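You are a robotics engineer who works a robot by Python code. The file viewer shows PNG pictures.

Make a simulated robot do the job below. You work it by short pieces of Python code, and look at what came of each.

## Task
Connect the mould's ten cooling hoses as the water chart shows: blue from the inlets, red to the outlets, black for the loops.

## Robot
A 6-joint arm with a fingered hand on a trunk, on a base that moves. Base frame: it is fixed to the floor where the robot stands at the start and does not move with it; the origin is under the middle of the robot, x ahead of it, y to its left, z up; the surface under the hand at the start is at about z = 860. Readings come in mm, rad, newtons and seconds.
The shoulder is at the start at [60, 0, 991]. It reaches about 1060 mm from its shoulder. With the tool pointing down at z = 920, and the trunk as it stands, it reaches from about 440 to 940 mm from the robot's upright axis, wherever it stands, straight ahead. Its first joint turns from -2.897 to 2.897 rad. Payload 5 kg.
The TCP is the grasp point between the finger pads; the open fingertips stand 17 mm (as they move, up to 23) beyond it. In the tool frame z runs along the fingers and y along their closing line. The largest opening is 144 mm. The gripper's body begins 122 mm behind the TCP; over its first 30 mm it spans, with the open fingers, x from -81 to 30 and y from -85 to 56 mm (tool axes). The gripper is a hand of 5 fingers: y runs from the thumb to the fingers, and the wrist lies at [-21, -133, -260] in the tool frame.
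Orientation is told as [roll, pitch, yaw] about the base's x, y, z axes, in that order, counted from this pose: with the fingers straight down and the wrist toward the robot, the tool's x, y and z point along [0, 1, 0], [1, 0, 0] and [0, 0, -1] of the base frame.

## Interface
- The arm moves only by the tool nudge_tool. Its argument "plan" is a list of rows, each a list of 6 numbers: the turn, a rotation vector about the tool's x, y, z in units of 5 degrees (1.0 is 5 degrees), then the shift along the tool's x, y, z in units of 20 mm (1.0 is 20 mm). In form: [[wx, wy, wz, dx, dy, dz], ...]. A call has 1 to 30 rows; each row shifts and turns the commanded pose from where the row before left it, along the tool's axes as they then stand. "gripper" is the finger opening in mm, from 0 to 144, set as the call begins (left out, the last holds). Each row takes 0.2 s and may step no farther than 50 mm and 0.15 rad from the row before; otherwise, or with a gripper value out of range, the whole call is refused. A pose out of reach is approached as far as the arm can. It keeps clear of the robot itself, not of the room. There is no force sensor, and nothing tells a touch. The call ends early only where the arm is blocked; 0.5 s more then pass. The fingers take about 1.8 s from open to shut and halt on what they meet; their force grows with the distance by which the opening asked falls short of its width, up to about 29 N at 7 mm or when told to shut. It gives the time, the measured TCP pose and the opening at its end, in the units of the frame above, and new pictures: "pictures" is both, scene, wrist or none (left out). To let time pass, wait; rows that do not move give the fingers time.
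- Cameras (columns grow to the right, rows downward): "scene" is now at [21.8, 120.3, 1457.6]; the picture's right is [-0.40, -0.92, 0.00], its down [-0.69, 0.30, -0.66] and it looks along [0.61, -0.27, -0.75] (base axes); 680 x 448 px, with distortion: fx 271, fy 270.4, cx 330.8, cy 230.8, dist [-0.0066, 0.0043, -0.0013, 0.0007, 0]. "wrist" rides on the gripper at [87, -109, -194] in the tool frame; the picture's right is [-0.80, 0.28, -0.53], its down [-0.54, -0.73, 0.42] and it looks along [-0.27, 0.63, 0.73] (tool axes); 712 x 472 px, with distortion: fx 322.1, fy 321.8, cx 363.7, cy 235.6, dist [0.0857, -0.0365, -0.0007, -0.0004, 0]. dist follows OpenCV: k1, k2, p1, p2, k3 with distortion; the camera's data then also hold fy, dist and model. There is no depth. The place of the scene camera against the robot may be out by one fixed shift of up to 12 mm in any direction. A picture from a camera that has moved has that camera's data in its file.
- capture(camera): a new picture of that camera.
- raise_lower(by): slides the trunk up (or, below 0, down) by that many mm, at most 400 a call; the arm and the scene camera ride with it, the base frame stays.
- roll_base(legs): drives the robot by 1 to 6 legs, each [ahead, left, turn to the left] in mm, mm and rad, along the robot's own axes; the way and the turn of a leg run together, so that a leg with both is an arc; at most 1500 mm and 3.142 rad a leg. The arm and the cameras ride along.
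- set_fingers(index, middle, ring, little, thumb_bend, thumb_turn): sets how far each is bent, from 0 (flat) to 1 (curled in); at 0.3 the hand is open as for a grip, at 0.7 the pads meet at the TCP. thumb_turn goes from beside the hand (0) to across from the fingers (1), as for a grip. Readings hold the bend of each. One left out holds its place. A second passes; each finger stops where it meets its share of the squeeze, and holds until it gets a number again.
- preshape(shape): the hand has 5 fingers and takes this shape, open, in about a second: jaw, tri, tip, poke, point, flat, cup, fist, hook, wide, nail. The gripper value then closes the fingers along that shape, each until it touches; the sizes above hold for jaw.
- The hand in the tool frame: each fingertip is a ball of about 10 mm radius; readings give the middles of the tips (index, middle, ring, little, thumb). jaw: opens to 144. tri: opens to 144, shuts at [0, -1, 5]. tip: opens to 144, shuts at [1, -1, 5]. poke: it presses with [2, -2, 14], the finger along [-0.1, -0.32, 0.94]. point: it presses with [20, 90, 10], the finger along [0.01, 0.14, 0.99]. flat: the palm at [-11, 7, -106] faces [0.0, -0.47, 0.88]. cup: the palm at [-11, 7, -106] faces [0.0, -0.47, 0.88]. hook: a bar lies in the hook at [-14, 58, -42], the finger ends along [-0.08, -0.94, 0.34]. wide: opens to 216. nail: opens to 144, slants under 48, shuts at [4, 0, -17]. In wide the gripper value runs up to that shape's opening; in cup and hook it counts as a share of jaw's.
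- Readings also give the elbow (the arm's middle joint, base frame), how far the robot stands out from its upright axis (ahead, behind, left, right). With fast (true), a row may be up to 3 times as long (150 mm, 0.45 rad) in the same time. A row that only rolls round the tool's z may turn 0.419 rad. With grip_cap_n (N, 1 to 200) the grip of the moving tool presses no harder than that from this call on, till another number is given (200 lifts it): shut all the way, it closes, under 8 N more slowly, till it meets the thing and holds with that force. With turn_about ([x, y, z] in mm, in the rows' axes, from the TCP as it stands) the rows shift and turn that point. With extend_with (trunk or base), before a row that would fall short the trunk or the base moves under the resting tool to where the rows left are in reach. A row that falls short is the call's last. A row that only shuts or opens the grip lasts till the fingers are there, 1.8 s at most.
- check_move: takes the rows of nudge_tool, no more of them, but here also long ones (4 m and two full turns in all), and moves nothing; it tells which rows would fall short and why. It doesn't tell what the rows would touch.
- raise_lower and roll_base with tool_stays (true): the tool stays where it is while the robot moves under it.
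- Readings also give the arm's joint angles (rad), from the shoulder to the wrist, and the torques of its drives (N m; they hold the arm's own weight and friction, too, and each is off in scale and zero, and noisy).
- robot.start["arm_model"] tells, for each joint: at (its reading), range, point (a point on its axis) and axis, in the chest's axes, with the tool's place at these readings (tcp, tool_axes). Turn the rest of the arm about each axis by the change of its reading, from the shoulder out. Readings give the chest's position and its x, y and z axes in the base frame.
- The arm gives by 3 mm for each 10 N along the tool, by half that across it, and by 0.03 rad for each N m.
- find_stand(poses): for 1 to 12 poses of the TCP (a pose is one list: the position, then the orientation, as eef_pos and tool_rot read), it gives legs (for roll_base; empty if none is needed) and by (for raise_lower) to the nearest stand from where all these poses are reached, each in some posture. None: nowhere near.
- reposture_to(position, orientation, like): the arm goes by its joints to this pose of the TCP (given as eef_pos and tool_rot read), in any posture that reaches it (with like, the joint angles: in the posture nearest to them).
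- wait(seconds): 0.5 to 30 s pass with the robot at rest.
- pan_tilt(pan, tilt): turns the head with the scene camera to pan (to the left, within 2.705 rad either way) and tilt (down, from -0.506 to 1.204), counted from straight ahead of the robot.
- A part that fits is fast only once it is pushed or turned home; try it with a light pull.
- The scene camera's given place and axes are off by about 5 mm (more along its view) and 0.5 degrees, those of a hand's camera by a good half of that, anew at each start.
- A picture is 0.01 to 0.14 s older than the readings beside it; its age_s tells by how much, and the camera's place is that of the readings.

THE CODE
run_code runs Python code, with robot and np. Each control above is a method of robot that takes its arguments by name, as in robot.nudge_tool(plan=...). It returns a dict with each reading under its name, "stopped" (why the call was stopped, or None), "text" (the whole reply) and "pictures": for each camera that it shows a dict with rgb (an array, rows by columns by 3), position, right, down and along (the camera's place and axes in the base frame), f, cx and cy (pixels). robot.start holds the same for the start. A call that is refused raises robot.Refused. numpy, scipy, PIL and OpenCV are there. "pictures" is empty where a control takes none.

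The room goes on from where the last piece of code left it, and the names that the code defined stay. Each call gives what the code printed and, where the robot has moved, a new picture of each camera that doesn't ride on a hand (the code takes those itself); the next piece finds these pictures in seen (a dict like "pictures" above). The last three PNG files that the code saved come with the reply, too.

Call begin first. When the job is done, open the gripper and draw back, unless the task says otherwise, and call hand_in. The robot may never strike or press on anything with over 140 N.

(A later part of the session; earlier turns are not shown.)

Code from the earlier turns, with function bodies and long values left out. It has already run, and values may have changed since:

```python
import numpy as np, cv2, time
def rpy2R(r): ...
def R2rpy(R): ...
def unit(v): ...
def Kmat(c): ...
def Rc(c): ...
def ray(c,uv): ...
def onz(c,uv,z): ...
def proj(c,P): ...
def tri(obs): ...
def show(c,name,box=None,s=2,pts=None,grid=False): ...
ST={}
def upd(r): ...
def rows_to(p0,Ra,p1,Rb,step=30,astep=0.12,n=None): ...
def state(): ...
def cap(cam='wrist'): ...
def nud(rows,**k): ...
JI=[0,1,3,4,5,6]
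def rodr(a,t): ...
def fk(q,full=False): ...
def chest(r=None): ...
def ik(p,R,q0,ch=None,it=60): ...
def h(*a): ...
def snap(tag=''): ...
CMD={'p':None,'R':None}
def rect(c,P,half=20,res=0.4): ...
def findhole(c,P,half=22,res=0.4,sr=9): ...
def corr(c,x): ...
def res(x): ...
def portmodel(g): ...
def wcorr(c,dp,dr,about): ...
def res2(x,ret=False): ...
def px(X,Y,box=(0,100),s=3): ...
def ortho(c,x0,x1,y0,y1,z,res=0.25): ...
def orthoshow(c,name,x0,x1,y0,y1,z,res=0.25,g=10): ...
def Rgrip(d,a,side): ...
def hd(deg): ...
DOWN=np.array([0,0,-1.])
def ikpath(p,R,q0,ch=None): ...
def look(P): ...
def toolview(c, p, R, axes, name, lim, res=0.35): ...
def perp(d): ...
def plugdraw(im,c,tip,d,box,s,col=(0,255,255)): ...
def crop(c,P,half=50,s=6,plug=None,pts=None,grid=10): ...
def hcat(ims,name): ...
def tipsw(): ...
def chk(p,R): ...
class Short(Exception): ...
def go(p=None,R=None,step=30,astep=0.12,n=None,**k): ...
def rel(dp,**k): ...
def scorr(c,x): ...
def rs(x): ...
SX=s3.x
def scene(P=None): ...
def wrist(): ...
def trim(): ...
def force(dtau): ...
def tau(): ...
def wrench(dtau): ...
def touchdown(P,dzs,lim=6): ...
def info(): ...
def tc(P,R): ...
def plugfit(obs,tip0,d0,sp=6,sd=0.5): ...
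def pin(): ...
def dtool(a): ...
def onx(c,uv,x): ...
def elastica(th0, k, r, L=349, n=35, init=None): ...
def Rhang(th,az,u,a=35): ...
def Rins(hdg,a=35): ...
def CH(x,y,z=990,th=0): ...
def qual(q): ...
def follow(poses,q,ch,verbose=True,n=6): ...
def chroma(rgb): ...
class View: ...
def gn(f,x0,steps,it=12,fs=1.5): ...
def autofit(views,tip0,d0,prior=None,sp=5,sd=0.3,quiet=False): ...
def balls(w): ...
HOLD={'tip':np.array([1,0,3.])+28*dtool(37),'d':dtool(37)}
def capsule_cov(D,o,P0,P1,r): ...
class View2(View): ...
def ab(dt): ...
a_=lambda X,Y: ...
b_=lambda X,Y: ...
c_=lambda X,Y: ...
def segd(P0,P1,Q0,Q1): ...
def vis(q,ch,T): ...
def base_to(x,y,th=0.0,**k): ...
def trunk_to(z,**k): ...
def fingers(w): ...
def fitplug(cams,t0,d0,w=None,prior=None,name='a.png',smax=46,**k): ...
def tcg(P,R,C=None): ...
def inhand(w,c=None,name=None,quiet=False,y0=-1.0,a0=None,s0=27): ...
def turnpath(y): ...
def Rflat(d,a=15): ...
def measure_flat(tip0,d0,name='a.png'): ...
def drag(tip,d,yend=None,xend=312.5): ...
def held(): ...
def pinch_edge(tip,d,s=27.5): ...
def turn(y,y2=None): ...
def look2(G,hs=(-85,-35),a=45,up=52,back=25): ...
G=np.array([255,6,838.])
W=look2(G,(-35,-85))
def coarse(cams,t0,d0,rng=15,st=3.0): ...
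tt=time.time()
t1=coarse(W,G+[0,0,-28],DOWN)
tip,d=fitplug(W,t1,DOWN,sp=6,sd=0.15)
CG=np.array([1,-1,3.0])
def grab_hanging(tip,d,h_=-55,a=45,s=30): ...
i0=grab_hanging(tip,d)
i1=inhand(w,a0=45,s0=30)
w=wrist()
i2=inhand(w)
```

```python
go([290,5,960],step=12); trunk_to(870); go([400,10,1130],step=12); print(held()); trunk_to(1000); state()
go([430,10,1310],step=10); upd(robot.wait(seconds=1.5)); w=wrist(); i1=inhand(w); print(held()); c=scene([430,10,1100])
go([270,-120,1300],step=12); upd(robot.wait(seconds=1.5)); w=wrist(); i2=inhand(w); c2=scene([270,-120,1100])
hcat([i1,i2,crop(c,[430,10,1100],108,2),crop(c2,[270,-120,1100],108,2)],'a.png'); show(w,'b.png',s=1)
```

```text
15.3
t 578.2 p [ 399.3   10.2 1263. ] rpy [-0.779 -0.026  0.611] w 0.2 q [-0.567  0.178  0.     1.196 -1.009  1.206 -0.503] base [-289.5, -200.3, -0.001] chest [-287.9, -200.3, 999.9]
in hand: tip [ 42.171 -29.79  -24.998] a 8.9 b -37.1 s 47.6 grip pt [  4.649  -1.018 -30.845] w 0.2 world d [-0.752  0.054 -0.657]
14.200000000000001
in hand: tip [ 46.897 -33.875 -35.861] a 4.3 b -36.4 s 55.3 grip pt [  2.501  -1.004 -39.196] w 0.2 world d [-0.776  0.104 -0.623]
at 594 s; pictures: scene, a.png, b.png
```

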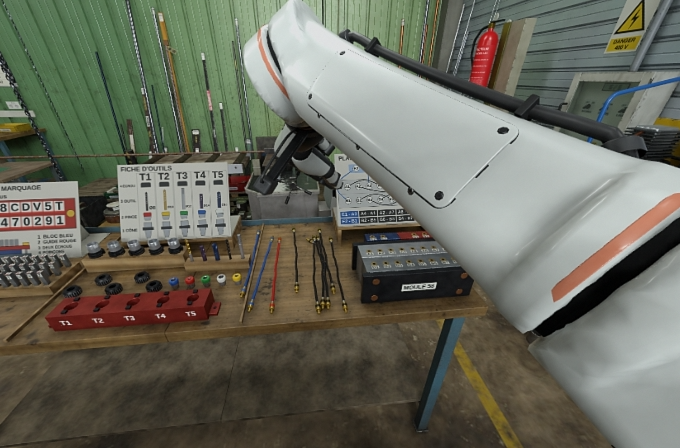

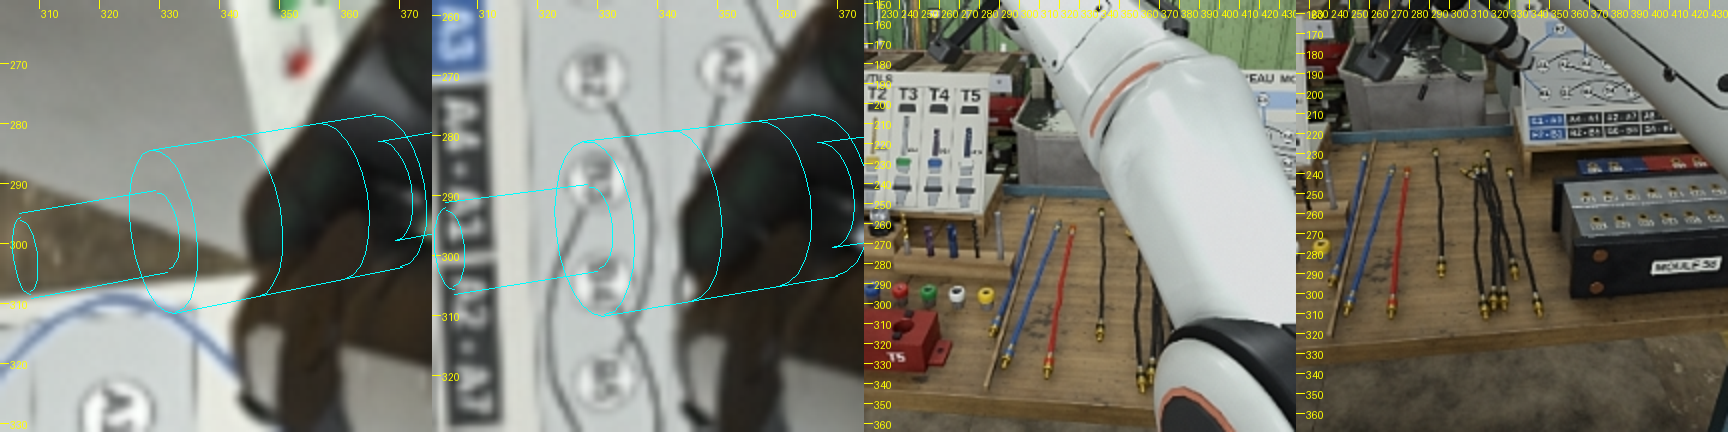

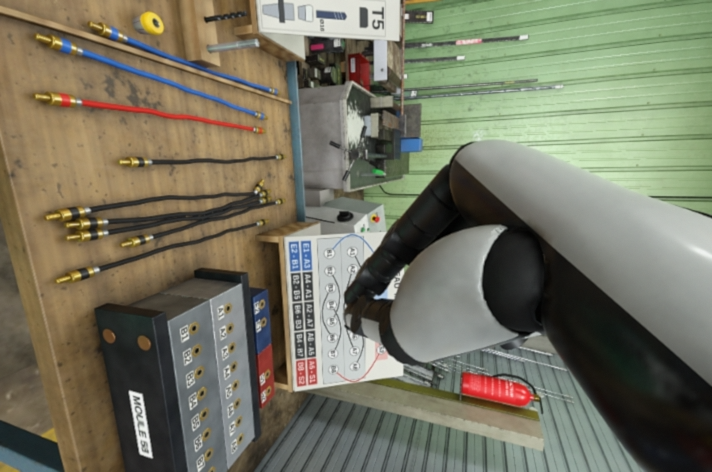

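```python
go([300,-350,1300],rpy2R([0,0,0]),gripper=30)
r=upd(robot.pan_tilt(pan=0.15,tilt=1.2)); c=scorr(r['pictures']['scene'],SX); show(c,'a.png',s=2); state()
```

```text
t 600.0 p [ 300.1 -349.9 1299.5] rpy [ 0.    -0.004 -0.002] w 28.8 q [ 0.408  0.106  0.     1.019 -0.272  1.695 -0.883] base [-289.5, -200.3, -0.001] chest [-288.1, -201.3, 999.4]
at 600 s; pictures: scene, a.png
```

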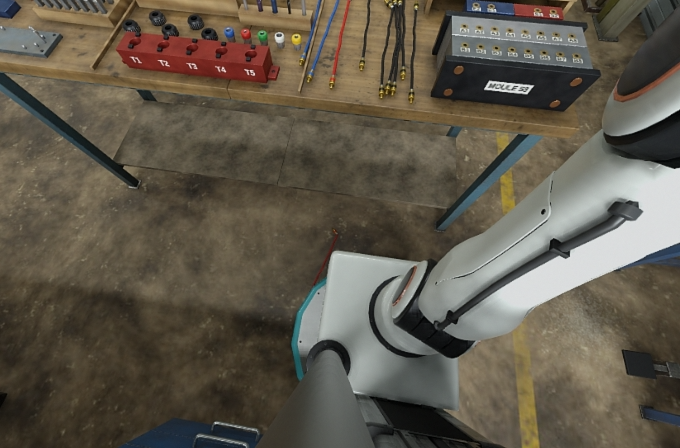

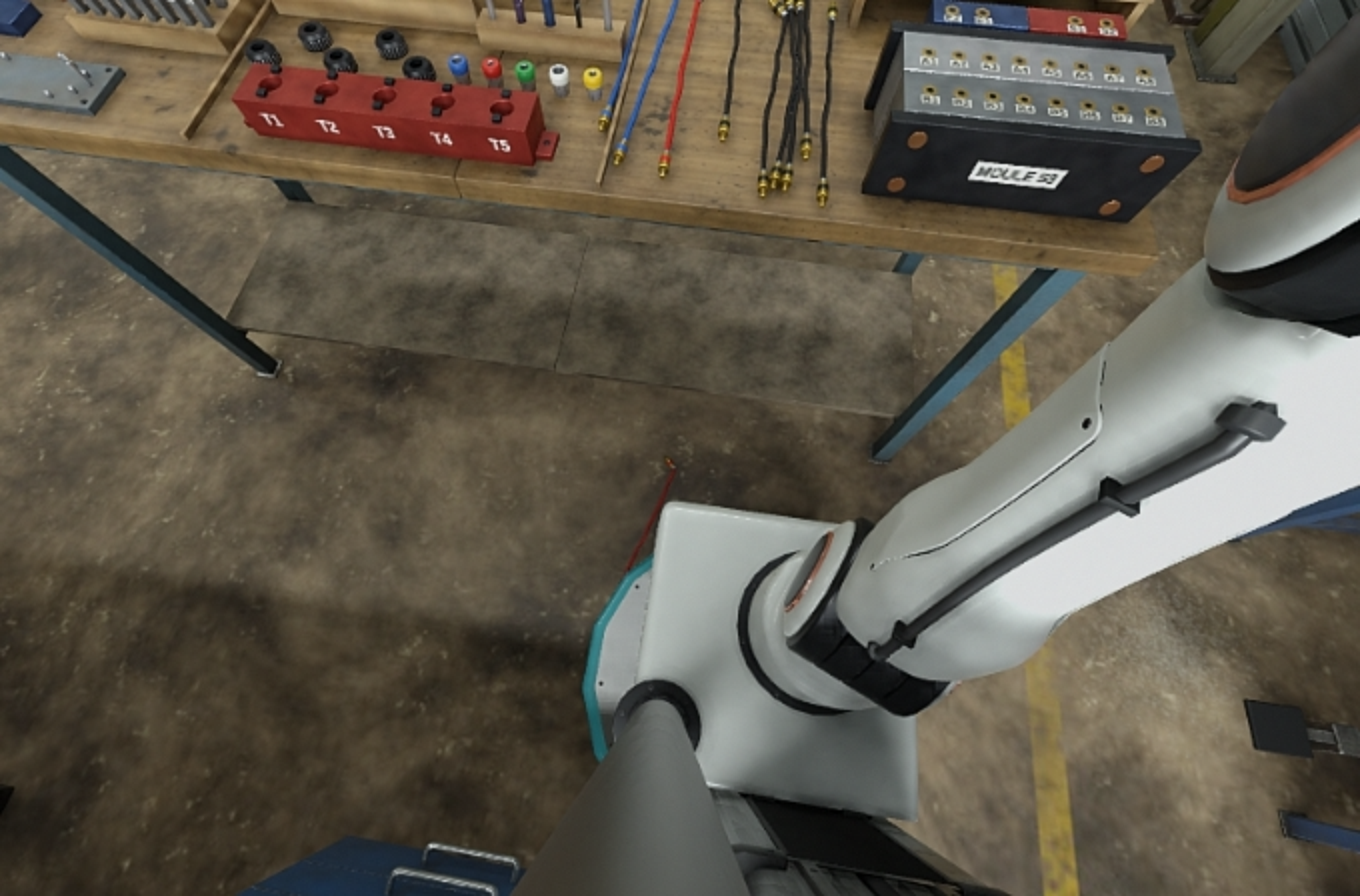

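```python
print(onz(c,(335,231),8),onz(c,(315,284),4))
base_to(-250,-620); go([230,-620,1250],rpy2R([0,0,0])); base_to(-170,-620,np.pi/2-0.25); state()
r=upd(robot.pan_tilt(pan=-0.2,tilt=1.1)); c=scorr(r['pictures']['scene'],SX); show(c,'a.png',s=2)
```

```text
[248.114  17.347   8.   ] [-62.881  77.284   4.   ]
t 608.2 p [ -79.  -111.5 1250.3] rpy [-0.002 -0.002  1.321] w 28.8 q [ 0.063 -0.367  0.     1.614 -0.393  1.478 -0.487] base [-197.2, -575.7, 1.325] chest [-194.5, -577.7, 999.5]
at 609 s; pictures: scene, a.png
```

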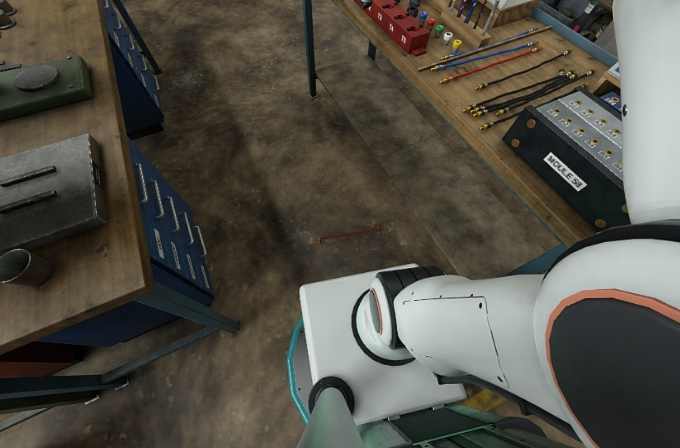

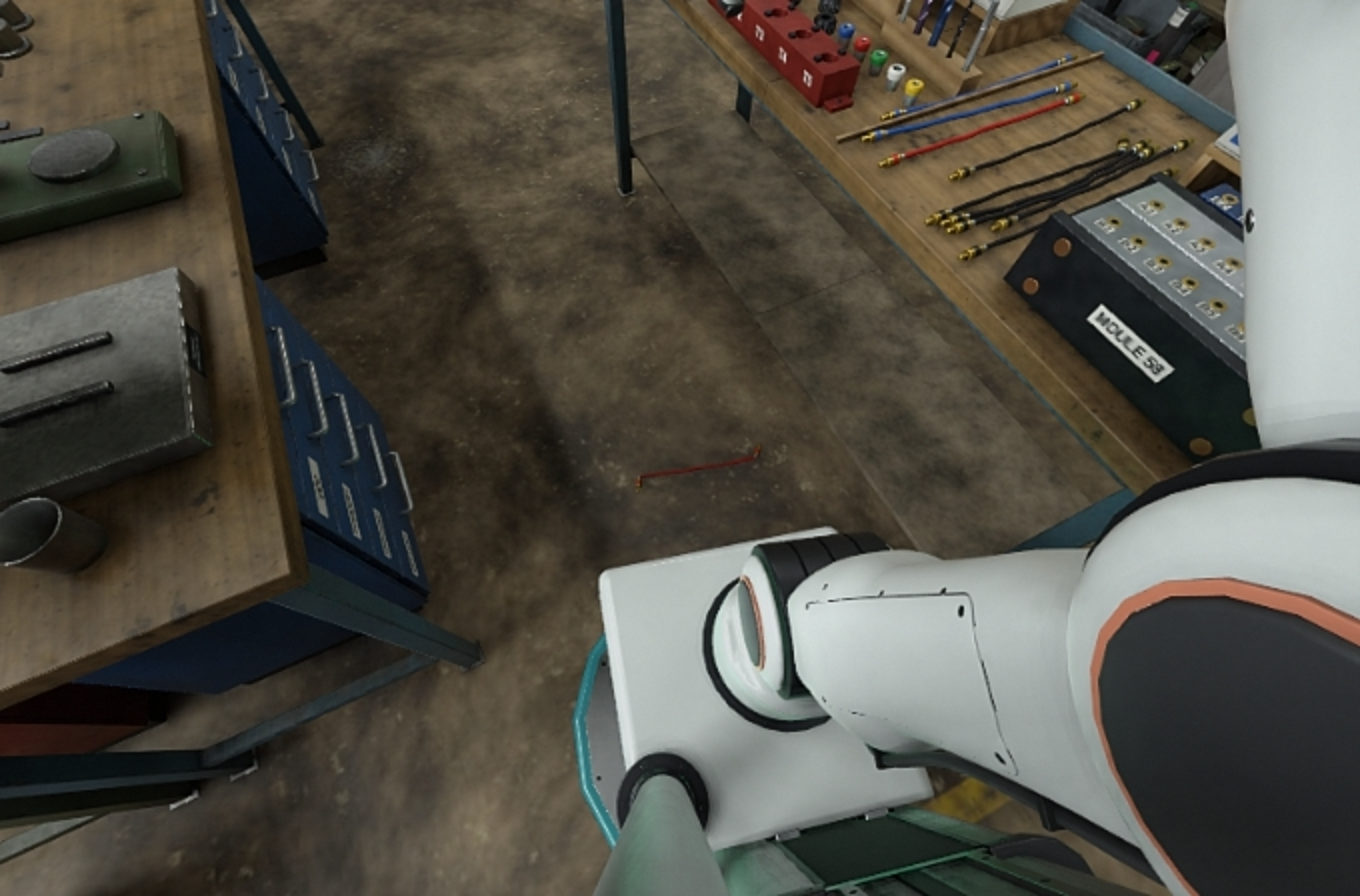

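```python
for uv in [(640,476),(638,490),(754,458),(760,444)]: print(onz(c,h(*uv),8))
Rf=rpy2R([0,0,1.3])
go([-60,40,1000],Rf); trunk_to(600); state()
path=[([-60,60,400],Rf),([-20,40,180],Rf)]; o=follow(path,np.array(ST['r']['joint angles']),chest())
for p_,R_ in path: go(p_,R_,step=25)
w1=wrist(); go([60,0,200],Rf); w2=wrist(); hcat([show(w1,None,s=1.2),show(w2,None,s=1.2)],'a.png'); state()
```

```text
[-99.776  93.306   8.   ]
[-123.515   54.937    8.   ]
[230.791   1.556   8.   ]
[270.794  35.167   8.   ]
t 617.9 p [-61.9  38.3 604.3] rpy [-0.003  0.001  1.298] w 28.8 q [-0.012 -0.012  0.     1.908 -0.223  0.698 -0.115] base [-197.2, -575.8, 1.325] chest [-193.4, -577.2, 603.7]
[-60  60 400] [-0.02  0.31  2.07 -0.24  0.14  0.2 ] sv 0.08 lim 0.50 err 0.000 elbow [-146. -378.  929.] wr [-75. -74. 660.]
[-20  40 180] [ 0.08  0.81  2.01 -0.01 -0.38  0.15] sv 0.02 lim 0.48 err 0.000 elbow [ -88. -250.  818.] wr [-35. -94. 440.]
t 624.9 p [ 57.4   2.9 200.6] rpy [ 0.003 -0.001  1.303] w 28.8 q [ 0.276  0.754  0.     2.037 -0.422 -0.37   0.384] base [-197.2, -575.8, 1.325] chest [-193.1, -577.0, 603.6]
at 625 s; pictures: scene, a.png
```

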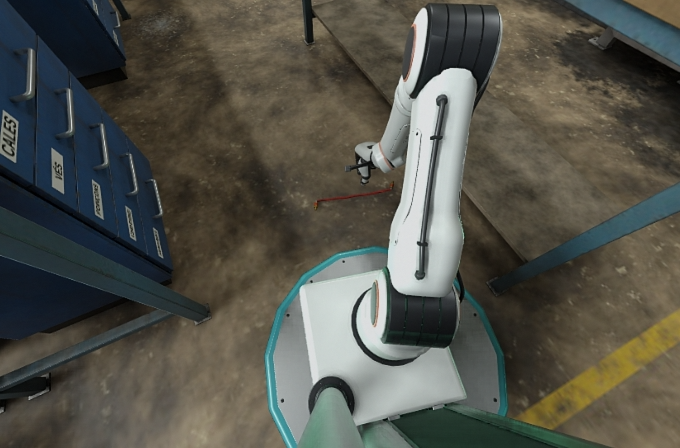

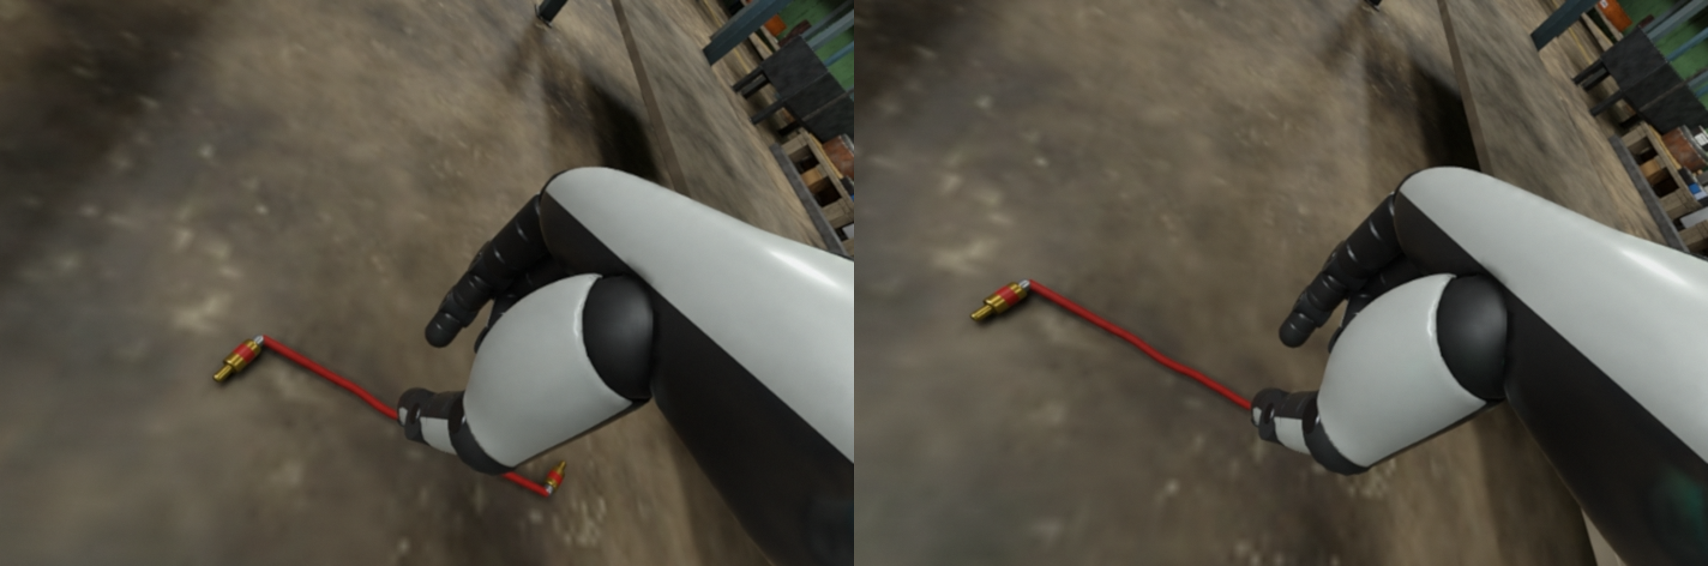

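```python
P,e=tri([(w1,(221/1.2-.4,377/1.2-.4)),(w2,((975-854)/1.2-.4,318/1.2-.4))]); Q,e2=tri([(w1,(261/1.2-.4,339/1.2-.4)),(w2,((1028-854)/1.2-.4,283/1.2-.4))]); print(P,e,Q,e2)
P=onz(w1,(217/1.2-.4,380/1.2-.4),8); Q=onz(w1,(262/1.2-.4,338/1.2-.4),8); print(P,Q)
tip,d=fitplug([w1],P,P-Q,prior=lambda t,d:[(t[2]-8)/0.05,d[2]/0.002],sp=10)
Rn=Rflat(d,8); g=tip-27*d
path=[([-60,60,160],Rflat(hd(200),8)),(g+[0,0,100],Rn),(g+[0,0,-15],Rn)]; o=follow(path,np.array(ST['r']['joint angles']),chest())
```

```text
[-122.574   53.979   14.557] [array([-1.3,  1.5]), array([ 1.5, -1.4])] [-102.822   95.624    9.933] [array([-0.,  0.]), array([ 0., -0.])]
[-123.75    54.415    8.   ] [-102.132   97.505    8.   ]
fit tip [-123.777   54.143    7.991] d [-0.441 -0.897  0.   ] rms 0.61 sd [0.134 0.143 0.071 0.01  0.002]
[-60  60 160] [ 0.18  0.97  1.74 -1.44 -0.61  1.14] sv 0.20 lim 0.56 err 0.000 elbow [ -47. -234.  771.] wr [ 39. -46. 415.]
[-112.   78.  108.] [ 0.1   1.28  1.22 -1.97 -1.07  1.37] sv 0.33 lim 0.78 err 0.000 elbow [ -60. -190.  668.] wr [ 33.  71. 363.]
[-112.   78.   -7.] [ 0.1   1.6   0.91 -1.97 -1.07  1.36] sv 0.32 lim 0.46 err 0.000 elbow [ -60. -187.  555.] wr [ 33.  71. 248.]
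at 625 s; pictures: a.png
```

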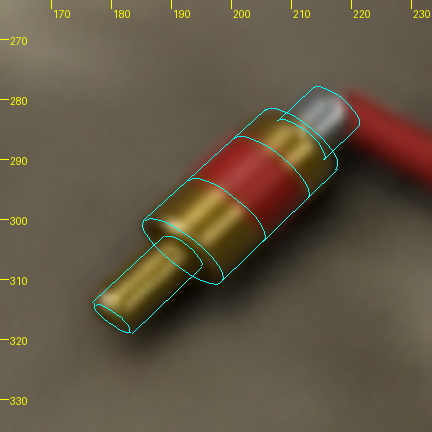

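```python
NC=np.array([3.3,-0.7,-17.]); Rn=Rflat(d,3)
go(*path[0],step=20,astep=0.08); upd(robot.preshape(shape='nail')); go(gripper=27); go(tcg(g+[0,0,60],Rn,NC),Rn,step=20,astep=0.08); trim(); w=wrist()
tip,d=fitplug([w],tip,d,prior=lambda t,d:[(t[2]-8)/0.05,d[2]/0.002],name='b.png'); g=tip-27*d
def descend(P,z0,z1,dz=1.5,lim=3.5):
    go([P[0],P[1],z0+6],step=8); go([P[0],P[1],z0],step=3); t0=tau(); z=z0
    while z>z1:
        z-=dz; go([P[0],P[1],z]); F=force(tau()-t0)
        if F[2]>lim: break
    w=wrist(); print('stop z',z,'F',F,'lag',w['p']-CMD['p'],'tips',(w['p']+w['tips']@w['R'].T)[[0,4]].ravel()); return w
P=tcg(g,Rn,NC); w=descend(P,P[2]+12,P[2]-4); i0=crop(w,g,45,5,(tip,d))
go(gripper=0,grip_cap_n=5); upd(robot.wait(seconds=0.5)); info(); w=wrist(); i1=crop(w,g,45,5,(tip,d))
rel([0,0,32],step=8); info(); w=wrist(); hcat([i0,i1,crop(w,g+[0,0,30],45,5)],'a.png'); show(w,'c.png',s=1.3)
```

```text
trim [-0.96   3.49   0.078] [0.003 0.    0.001]
fit tip [-124.387   54.035    7.996] d [-0.431 -0.903 -0.   ] rms 0.54 sd [0.118 0.144 0.071 0.009 0.002]
stop z -7.643230624915615 F [-0.158 -1.536  5.455] lag [-0.739 -0.006  2.327] tips [-136.298   89.727   10.391  -91.68    67.375   11.149]
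w 12.8 idx [4.4, 15.8, -17.4] th [2.9, -18.3, -18.0] bend [0.74, 0.95, 0.97, 0.98, 0.51, 1.0]
w 11.8 idx [3.9, 15.5, -15.7] th [3.4, -16.6, -19.0] bend [0.74, 0.99, 1.0, 1.0, 0.51, 1.0]
at 642 s; pictures: scene, b.png, a.png, c.png
```

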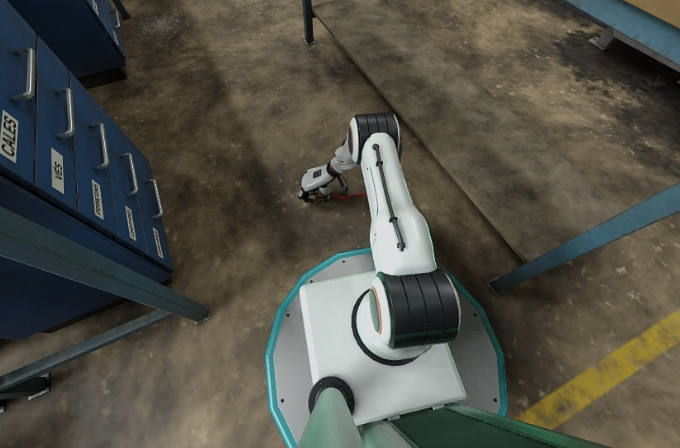

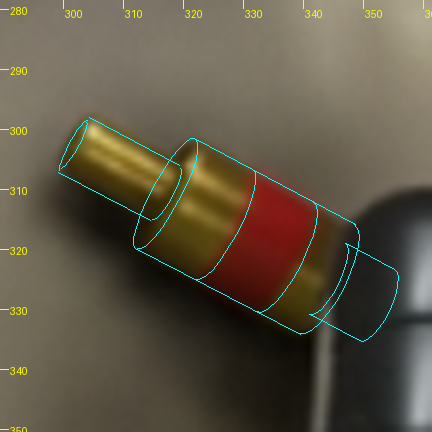

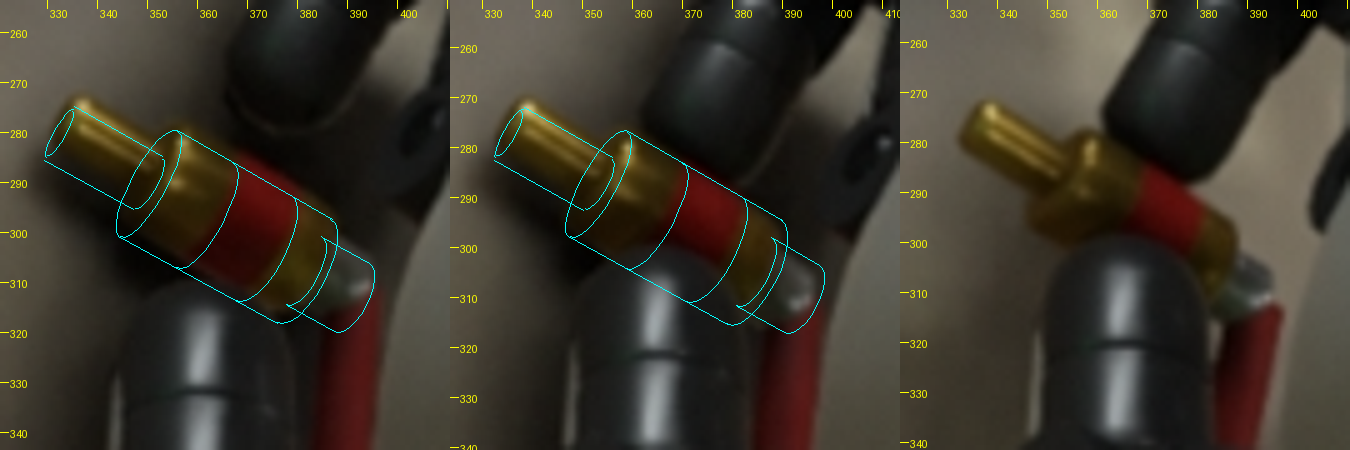

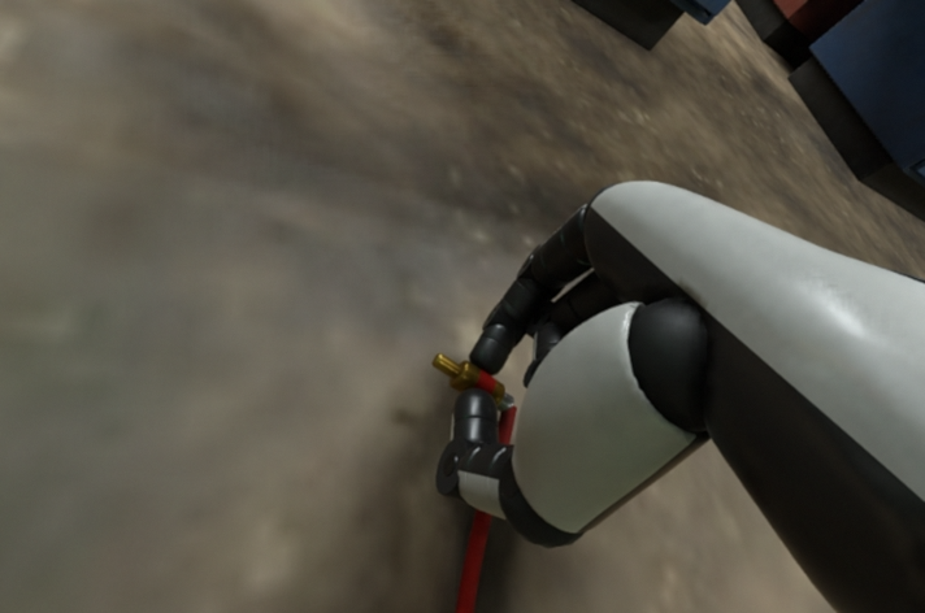

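```python
go(grip_cap_n=200); upd(robot.wait(seconds=0.5)); info(); ims=[];cs_=[]
for p_ in [[-90,75,110],[-20,60,240],[60,50,360]]:
    go(p_,step=10); info(); w=wrist(); c=scene([0,50,100]); ims.append(show(w,None,(290,220,490,472),2)); cs_.append(crop(c,np.array(p_)+[60,0,-100],50,4))
    if held()<24: break
hcat(ims,'a.png'); hcat(cs_,'b.png')
```

```text
w 9.4 idx [4.1, 14.0, -15.7] th [2.9, -15.0, -19.6] bend [0.74, 1.0, 1.0, 1.0, 0.53, 1.0]
w 9.4 idx [4.7, 13.5, -15.8] th [2.9, -15.0, -19.6] bend [0.74, 1.0, 1.0, 1.0, 0.53, 1.0]
w 9.0 idx [4.8, 13.2, -15.7] th [3.1, -15.7, -19.5] bend [0.74, 1.0, 1.0, 1.0, 0.53, 1.0]
w 9.0 idx [4.8, 13.2, -15.7] th [3.1, -15.7, -19.5] bend [0.74, 1.0, 1.0, 1.0, 0.53, 1.0]
at 656 s; pictures: scene, a.png, b.png
```

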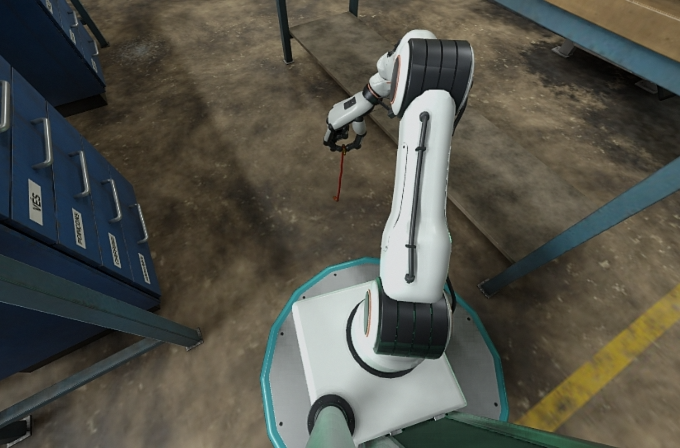

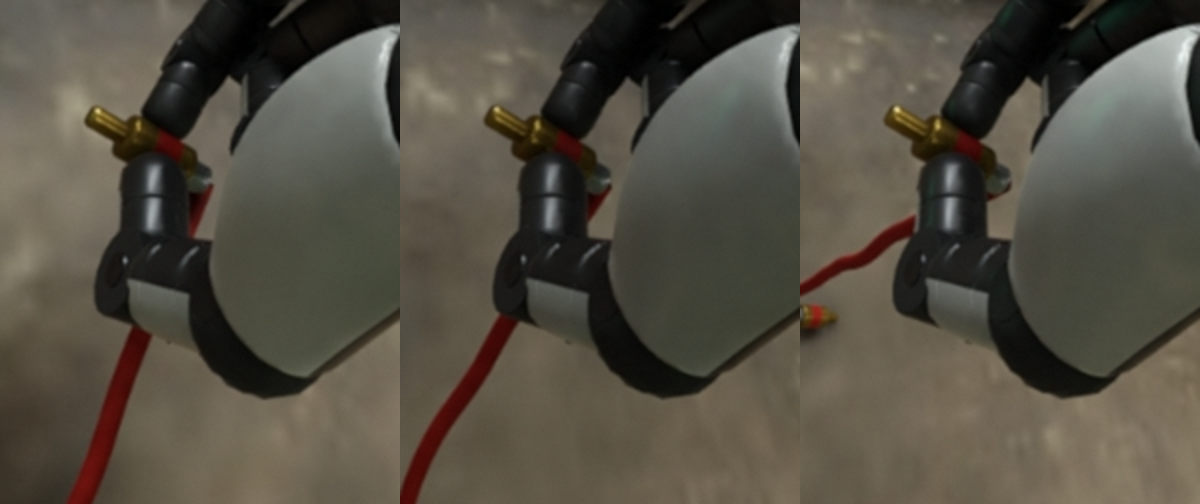

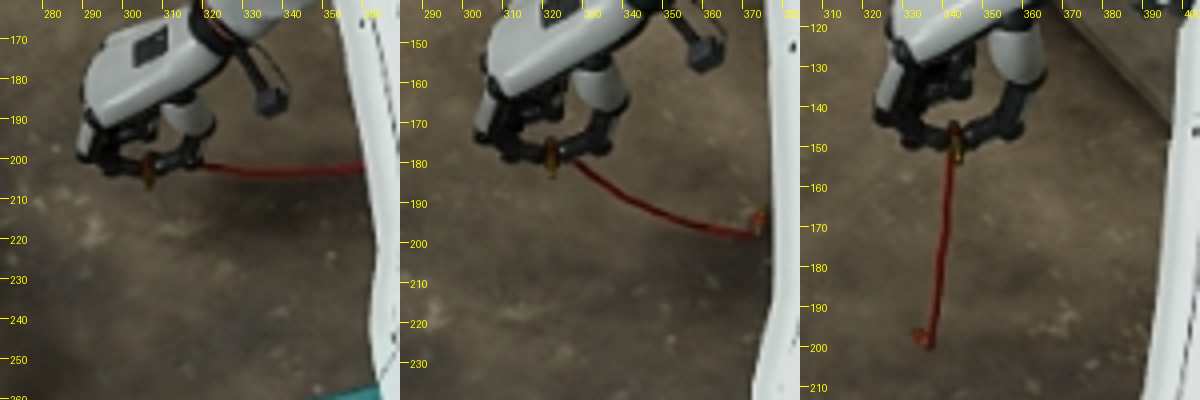

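```python
go([60,50,470],step=8); upd(robot.wait(seconds=3)); info(); w=wrist(); c=scene([60,50,200]); i0=show(w,None,(190,220,490,472),2); j0=crop(c,[60,50,250],50,5)
go([20,50,380],step=8); go([-80,50,280],step=8); w=wrist(); c=scene(); i1=show(w,None,(190,220,490,472),2); j1=crop(c,[0,50,150],50,5)
hcat([i0,j0],'a.png'); hcat([i1,j1],'b.png'); info()
```

```text
w 9.0 idx [4.8, 13.2, -15.7] th [3.1, -15.7, -19.5] bend [0.74, 1.0, 1.0, 1.0, 0.53, 1.0]
w 8.9 idx [4.8, 13.2, -15.7] th [4.5, -16.0, -19.0] bend [0.74, 1.0, 1.0, 1.0, 0.53, 1.0]
at 671 s; pictures: scene, a.png, b.png
```

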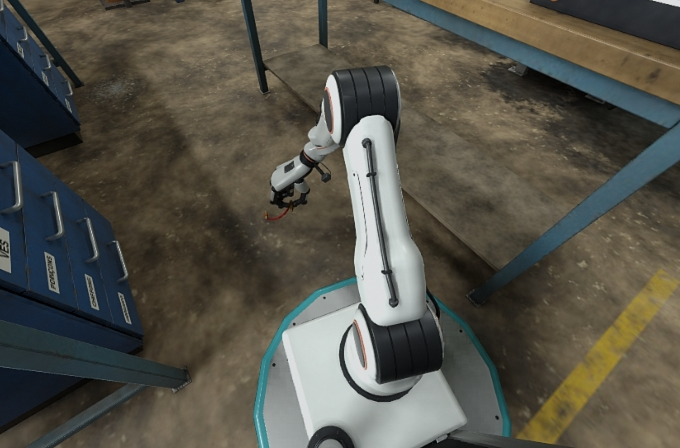

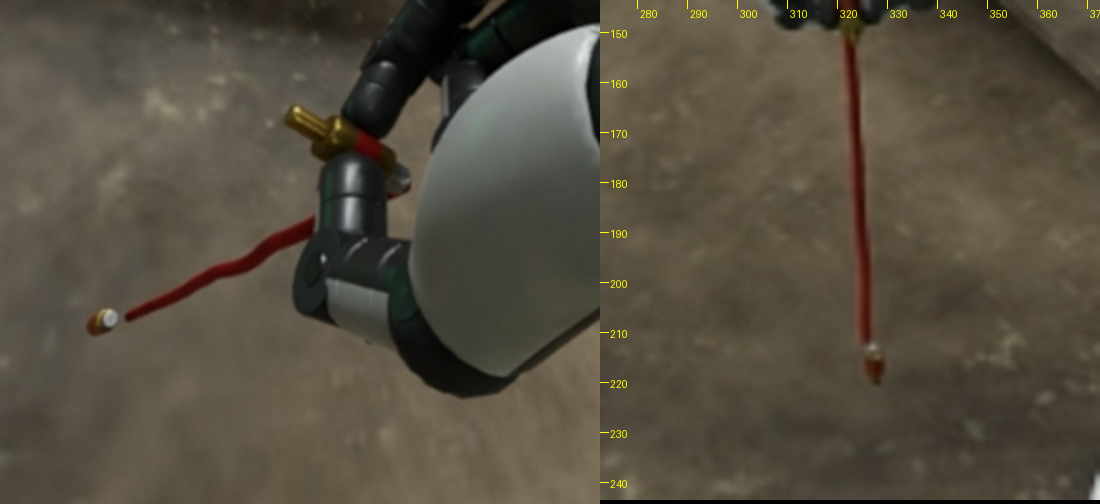

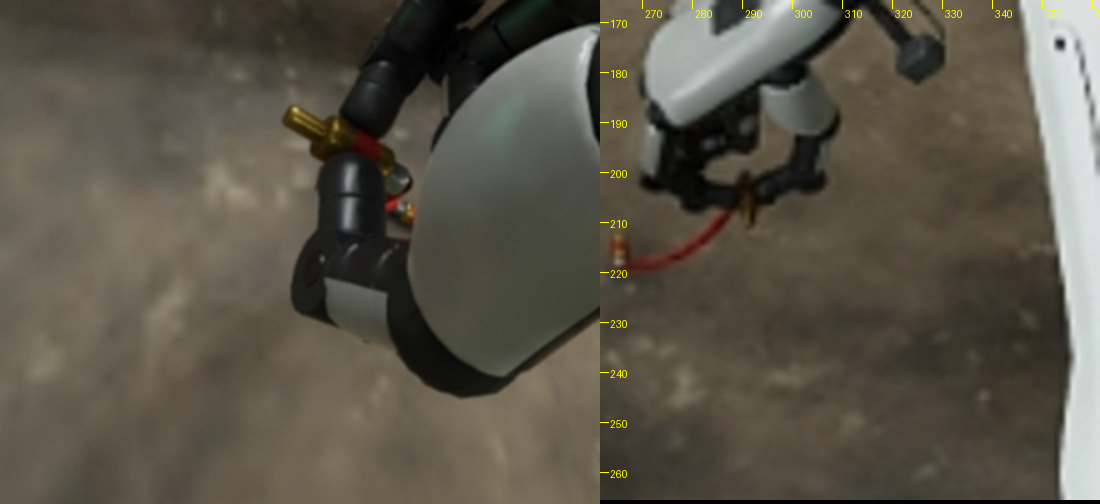

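```python
def need():
    if held()<24: raise Short('lost grip')
path=[([-40,50,420],Rn),([0,50,440],Rflat(hd(200),3)),([0,40,460],Rflat(hd(165),3)),([-20,40,640],Rflat(hd(165),3))]
o=follow(path,np.array(ST['r']['joint angles']),chest())
for p_,R_ in path: go(p_,R_,step=12,astep=0.05); need()
state(); trunk_to(800); need(); trunk_to(990); need(); state()
go([-70,-90,1330],step=12); need(); state(); c=scene([-70,-90,1100]); w=wrist(); hcat([show(w,None,s=1),show(c,None,s=1)],'a.png')
```

```text
[-40  50 420] [ 0.22  0.63  1.51 -2.04 -1.39  1.63] sv 0.51 lim 0.82 err 0.000 elbow [ -71. -305.  867.] wr [ 95.  22. 679.]
[  0  50 440] [ 0.27  0.39  1.82 -2.07 -0.81  1.89] sv 0.41 lim 0.74 err 0.000 elbow [ -94. -369.  915.] wr [ 78. -63. 699.]
[  0  40 460] [ 0.15  0.21  2.03 -2.61 -0.34  2.72] sv 0.18 lim 0.25 err 0.000 elbow [-136. -417.  942.] wr [ -1. -98. 719.]
[-20  40 640] [ 0.11  0.01  1.8  -2.77 -0.81  3.  ] sv 0.22 lim 0.00 err 0.188 elbow [-164. -479.  957.] wr [-20. -97. 899.]
Traceback (most recent call last):
  File "code77", line 5, in <module>
    for p_,R_ in path: go(p_,R_,step=12,astep=0.05); need()
                       ~~^^^^^^^^^^^^^^^^^^^^^^^^^^
  File "code16", line 8, in go
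    if not t.startswith('every row'): raise Short(t)
                                      ^^^^^^^^^^^^^^
Short: would fall short: row 11, 14 (row 11: joint 6 at its end (1 is at the shoulder); short by 12.0 mm and 0.017 rad; another posture of the arm reaches the last pose; with extend_with the robot looks for a place from which the rows are in reach)
fingertips at the last pose, as now bent (base frame): [[-22.0, 51.0, 654.0], [-6.0, 30.0, 721.0], [16.0, 22.0, 729.0], [33.0, 15.0, 735.0], [-29.0, 23.0, 656.0]]
at 683 s; pictures: scene
```

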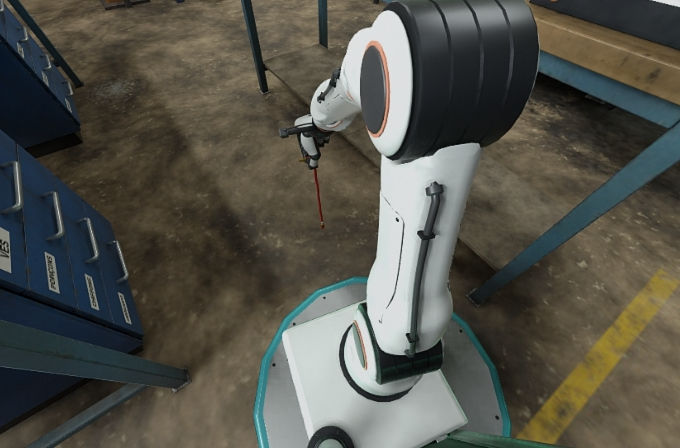

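```python
def goq(q1,dq=0.06,**k):
    q0=np.array(ST['r']['joint angles']); q1=np.array(q1,float); cp,cR=chest()
    if CMD['p'] is None: CMD['p']=ST['p'].copy(); CMD['R']=ST['R'].copy()
    p_a,R_a=fk(q0); off=CMD['p']-(cR@p_a+cp); Ro=(cR@R_a).T@CMD['R']
    n=int(np.ceil(np.abs(q1-q0).max()/dq)); rows=[]; p0,Ra=CMD['p'],CMD['R']
    for t in np.linspace(0,1,n+1)[1:]:
        p,R=fk(q0+(q1-q0)*t); p=cR@p+cp+off; R=cR@R@Ro; rows+=rows_to(p0,Ra,p,R,step=35,astep=0.13); p0,Ra=p,R
    r=nud(rows,**k); CMD['p'],CMD['R']=p0,Ra; q=np.array(r['joint angles'])
    if np.abs(q-q1).max()>0.15: CMD['p']=None; raise Short('goq off %s'%q)
    return r
cp,cR=chest(); q0=np.array(ST['r']['joint angles']); qa=np.array([0.1,0.2,0,1.95,-0.2,-0.34,0.3]); qb=np.array([0.05,0.0,0,1.8,-0.2,0.8,-0.1])
for A_,B_ in [(q0,qa),(qa,qb)]:
    for t in np.linspace(0,1,5): p,R=fk(A_+(B_-A_)*t); print(cR@p+cp,R2rpy(cR@R))
goq(qa); need(); goq(qb,0.04); need(); state()
```

```text
[ -0.596  37.323 457.76 ] [0.048 0.002 1.311]
[-28.492  83.305 492.051] [ 0.117 -0.15   1.405]
[-31.719 130.371 537.477] [ 0.115 -0.344  1.437]
[ -9.435 166.51  583.589] [ 0.052 -0.519  1.412]
[ 30.458 182.94  618.006] [-0.041 -0.628  1.344]
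[ 30.458 182.94  618.006] [-0.041 -0.628  1.344]
[ 32.343 158.61  618.445] [-0.023 -0.479  1.269]
[ 21.695 127.149 621.887] [-0.001 -0.323  1.217]
[ -1.135  90.041 630.095] [ 0.029 -0.164  1.188]
[-34.978  48.545 644.791] [ 0.074 -0.004  1.186]
t 701.1 p [-35.   49.7 644.4] rpy [ 0.076 -0.007  1.182] w 7.9 q [ 0.051  0.003  0.     1.796 -0.201  0.801 -0.098] base [-197.2, -575.8, 1.325] chest [-193.3, -577.2, 603.6]
at 701 s; pictures: scene
```

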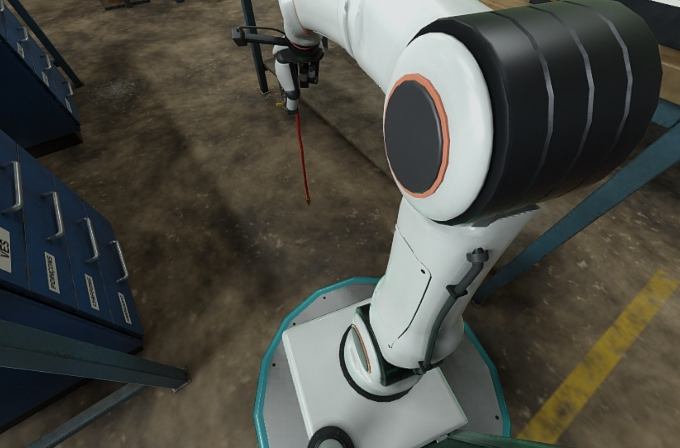

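```python
trunk_to(800); need(); trunk_to(990); need()
go([-60,-170,1320],Rflat(hd(140),5),step=12,astep=0.05); need(); state()
r=upd(robot.roll_base(legs=[[0,0,-0.66],[0,0,float(0.66-ST['r']['robot x, y, heading'][2])]])); CMD['p']=None; need(); state()
base_to(-180,-100); need(); state()
for hdg in [-20,-10]:
  for bx in [-290,-200]:
    for dy in [-300,-400,-500]:
      for z in [850,760,680]:
        ch=CH(bx,7+dy,z); q,e=ik([263,7,831],Rins(hdg,45),[-0.7,0.0,0,1.8,-0.5,0.7,-0.9],ch)
        if e<1e-3: print(hdg,bx,dy,z,q[JI].round(2),'sv %.2f lim %.2f'%qual(q),'vis %.0f'%vis(q,ch,[263,7,831]))
```

```text
t 717.6 p [ -59.6 -172.3 1322.5] rpy [ 0.09  -0.007  0.877] w 7.9 q [ 0.063 -0.4    0.     1.419 -0.723  1.792 -0.183] base [-197.2, -575.8, 1.325] chest [-194.8, -578.8, 988.1]
t 721.6 p [ 234.1 -603.8 1321.2] rpy [ 0.09  -0.003 -0.434] w 7.4 q [ 0.063 -0.398  0.     1.417 -0.721  1.794 -0.185] base [-194.4, -574.9, 0.016] chest [-194.4, -578.5, 988.1]
t 724.6 p [ 249.  -124.9 1321. ] rpy [ 0.087 -0.005 -0.43 ] w 7.4 q [ 0.061 -0.398  0.     1.417 -0.724  1.794 -0.185] base [-180.4, -99.1, 0.013] chest [-179.7, -98.8, 988.7]
-20 -290 -300 850 [-0.68 -0.11  2.22 -1.22  0.22  0.2 ] sv 0.10 lim 0.34 vis -45
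-20 -290 -300 760 [-0.68 -0.2   2.07 -0.62  0.41 -0.52] sv 0.20 lim 0.49 vis -27
-20 -290 -300 680 [-0.68 -0.23  1.9  -0.5   0.62 -0.77] sv 0.29 lim 0.66 vis -11
-20 -290 -400 850 [-0.86  0.07  2.02 -1.33  0.39  0.31] sv 0.19 lim 0.55 vis -50
-20 -290 -400 760 [-0.86 -0.01  1.88 -0.92  0.53 -0.21] sv 0.27 lim 0.69 vis -42
-20 -290 -400 680 [-0.86 -0.03  1.71 -0.76  0.71 -0.5 ] sv 0.35 lim 0.86 vis -30
-20 -290 -500 850 [-0.98  0.28  1.75 -1.28  0.53  0.25] sv 0.27 lim 0.81 vis -49
-20 -290 -500 760 [-0.98  0.22  1.62 -1.01  0.67 -0.14] sv 0.34 lim 0.95 vis -48
-20 -290 -500 680 [-0.98  0.2   1.44 -0.88  0.83 -0.4 ] sv 0.41 lim 1.12 vis -43
-20 -200 -300 850 [-0.86 -0.31  2.4  -1.33  0.4   0.31] sv 0.18 lim 0.17 vis -33
-20 -200 -300 760 [-0.86 -0.39  2.24 -0.89  0.56 -0.25] sv 0.26 lim 0.33 vis -51
-20 -200 -300 680 [-0.86 -0.41  2.05 -0.75  0.75 -0.53] sv 0.33 lim 0.51 vis -31
-20 -200 -400 850 [-1.03 -0.07  2.18 -1.43  0.55  0.42] sv 0.27 lim 0.39 vis -32
-20 -200 -400 760 [-1.03 -0.15  2.03 -1.1   0.68 -0.02] sv 0.33 lim 0.54 vis -48
-20 -200 -400 680 [-1.03 -0.18  1.86 -0.95  0.83 -0.3 ] sv 0.40 lim 0.71 vis -47
-20 -200 -500 850 [-1.14  0.17  1.9  -1.4   0.67  0.38] sv 0.33 lim 0.66 vis -33
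-20 -200 -500 760 [-1.14  0.09  1.77 -1.17  0.79  0.03] sv 0.39 lim 0.80 vis -43
-20 -200 -500 680 [-1.14  0.07  1.6  -1.04  0.93 -0.23] sv 0.45 lim 0.97 vis -52
-10 -290 -300 850 [-0.58 -0.14  2.25  0.67  0.1  -1.78] sv 0.05 lim 0.32 vis -15
-10 -290 -300 760 [-0.58 -0.22  2.1   0.09  0.35 -1.33] sv 0.17 lim 0.47 vis -0
-10 -290 -300 680 [-0.58 -0.25  1.92 -0.04  0.58 -1.31] sv 0.27 lim 0.64 vis 16
-10 -290 -400 850 [-0.78  0.03  2.06 -1.    0.15 -0.04] sv 0.08 lim 0.50 vis -39
-10 -290 -400 760 [-0.78 -0.05  1.92 -0.45  0.37 -0.71] sv 0.19 lim 0.64 vis -21
-10 -290 -400 680 [-0.78 -0.07  1.75 -0.38  0.59 -0.9 ] sv 0.29 lim 0.81 vis -8
-10 -290 -500 850 [-0.92  0.23  1.82 -1.12  0.3   0.08] sv 0.15 lim 0.74 vis -49
-10 -290 -500 760 [-0.92  0.16  1.68 -0.72  0.47 -0.43] sv 0.25 lim 0.88 vis -36
-10 -290 -500 680 [-0.92  0.14  1.51 -0.6   0.67 -0.68] sv 0.34 lim 1.05 vis -26
-10 -200 -300 850 [-0.75 -0.35  2.43 -0.78  0.15 -0.27] sv 0.07 lim 0.13 vis -27
-10 -200 -300 760 [-0.75 -0.44  2.27 -0.35  0.41 -0.84] sv 0.18 lim 0.30 vis -20
-10 -200 -300 680 [-0.75 -0.45  2.09 -0.33  0.64 -0.99] sv 0.27 lim 0.48 vis -5
-10 -200 -400 850 [-0.95 -0.13  2.23 -1.32  0.31  0.31] sv 0.15 lim 0.33 vis -48
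-10 -200 -400 760 [-0.95 -0.21  2.08 -0.8   0.47 -0.33] sv 0.23 lim 0.48 vis -46
-10 -200 -400 680 [-0.95 -0.24  1.91 -0.65  0.66 -0.61] sv 0.32 lim 0.65 vis -29
-10 -200 -500 850 [-1.08  0.1   1.98 -1.34  0.44  0.32] sv 0.22 lim 0.58 vis -43
-10 -200 -500 760 [-1.08  0.03  1.84 -0.97  0.57 -0.16] sv 0.29 lim 0.72 vis -48
-10 -200 -500 680 [-1.08  0.    1.67 -0.81  0.74 -0.44] sv 0.37 lim 0.89 vis -42
at 725 s; pictures: scene
```

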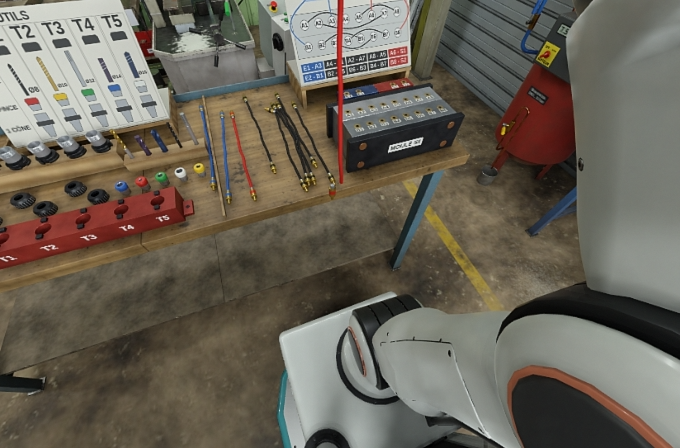

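```python
def fingers(w):
    f=lambda v:w['p']+w['R']@np.array(v,float); T=w['tips']; th=T[4]
    if th[2]<-8: return [(f(th),f(th+[2,-32,-7]),10.5),(f(T[0]),f(T[0]+[2,24,-12]),9.3)]
    return [(f(th),f(th+[3,-14,-30]),10.7),(f(T[0]),f(T[0]+[3,17,-24]),9.5)]
def pc(w):
    return np.array([3.8,-1.2,-17.5]) if w['tips'][4][2]<-8 else np.array([1,-1,4.])
def inhand(w,c=None,name=None,quiet=False,y0=None,a0=None,s0=27):
    C=pc(w); y0=C[1] if y0 is None else y0
    if a0 is not None: HOLD['d']=dtool(a0); HOLD['tip']=C+s0*HOLD['d']
    t0=w['p']+w['R']@HOLD['tip']; d0=w['R']@HOLD['d']
    def prior(t,d):
        tt=w['R'].T@(t-w['p']); dt=w['R'].T@d; g=tt-dt*((tt-C)@dt); return [(g[1]-y0)/0.1]
    for k in range(2):
        V=[View2(w,t0,d0,smax=42,sig=1.4,pad=6-2*k).setup(fingers(w))]
        if c is not None: V.append(View2(c,t0,d0,smax=42,sig=1.2,pad=2).setup(fingers(w)))
        t0,d0=autofit(V,t0,d0,prior,quiet=True)
    tt=w['R'].T@(t0-w['p']); dt=w['R'].T@d0; HOLD['tip'],HOLD['d']=tt,dt; s_=(tt-C)@dt
    if not quiet: print('in hand: tip',tt,'a %.1f b %.1f'%ab(dt),'s %.1f'%s_,'off',tt-s_*dt-C,'sep %.1f'%held(),'world d',d0)
    ims=[crop(w,t0-20*d0,36,6,(t0,d0))]+([crop(c,t0-20*d0,18,12,(t0,d0))] if c is not None else [])
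    return hcat(ims,name)
i0=inhand(wrist(),a0=3)
Re=Rflat([-1,0,0],22); NC=np.array([3.8,-1.2,-17.5])
path=[([560,15,1300],Rflat(hd(80),5)),([570,15,1200],Rflat(hd(100),5)),([430,15,1060],Rflat(hd(150),12)),(tcg([320,15,930],Re,NC),Re),(tcg([296,15,890],Re,NC),Re)]
o=follow(path,np.array(ST['r']['joint angles']),chest())
for i,(p_,R_) in enumerate(path):
    go(p_,R_,step=10,astep=0.05); need()
    if i==0: upd(robot.wait(seconds=3))
trim(); w=wrist(); i1=inhand(w); c=scene([400,15,870]); hcat([i0,i1,crop(c,[420,15,880],72,3)],'a.png'); show(w,'b.png',s=1.2)
```

```text
in hand: tip [ 32.329   2.094 -10.516] a 5.8 b 6.4 s 29.3 off [-0.416  0.052  4.057] sep 27.7 world d [ 0.516  0.857 -0.013]
[ 560   15 1300] [-0.15  0.75  0.03 -0.83  2.1  -0.39] sv 0.07 lim 0.00 err 0.076 elbow [ 146.  -52. 1221.] wr [ 404.   -8. 1539.]
[ 570   15 1200] [-0.07  0.46  0.78 -0.3   1.5  -0.5 ] sv 0.04 lim 0.00 err 0.042 elbow [  72.  -82. 1288.] wr [ 446.  -51. 1457.]
[ 430   15 1060] [ 0.09  0.29  1.4   0.19  1.64 -1.65] sv 0.34 lim 0.91 err 0.000 elbow [  17. -108. 1317.] wr [ 428. -138. 1310.]
[317.  16. 912.] [ 0.05  0.4   1.65  0.06  1.83 -2.23] sv 0.47 lim 0.77 err 0.000 elbow [  52. -104. 1300.] wr [ 434. -117. 1146.]
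[293.  16. 872.] [ 0.05  0.38  1.78  0.12  1.71 -2.24] sv 0.48 lim 0.76 err 0.000 elbow [  48. -104. 1302.] wr [ 410. -117. 1106.]
Traceback (most recent call last):
  File "code80", line 26, in <module>
    go(p_,R_,step=10,astep=0.05); need()
    ~~^^^^^^^^^^^^^^^^^^^^^^^^^^
  File "code16", line 8, in go
    if not t.startswith('every row'): raise Short(t)
                                      ^^^^^^^^^^^^^^
Short: would fall short: row 28, 29, 30 (row 28: the arm is stretched; short by 8.0 mm and 0.0 rad; the last pose is in reach with the trunk moved by 150.0 mm; with extend_with the robot looks for a place from which the rows are in reach)
fingertips at the last pose, as now bent (base frame): [[573.0, 18.0, 1316.0], [553.0, -3.0, 1382.0], [546.0, -26.0, 1389.0], [541.0, -44.0, 1395.0], [545.0, 22.0, 1318.0]]
at 730 s; pictures: scene
```

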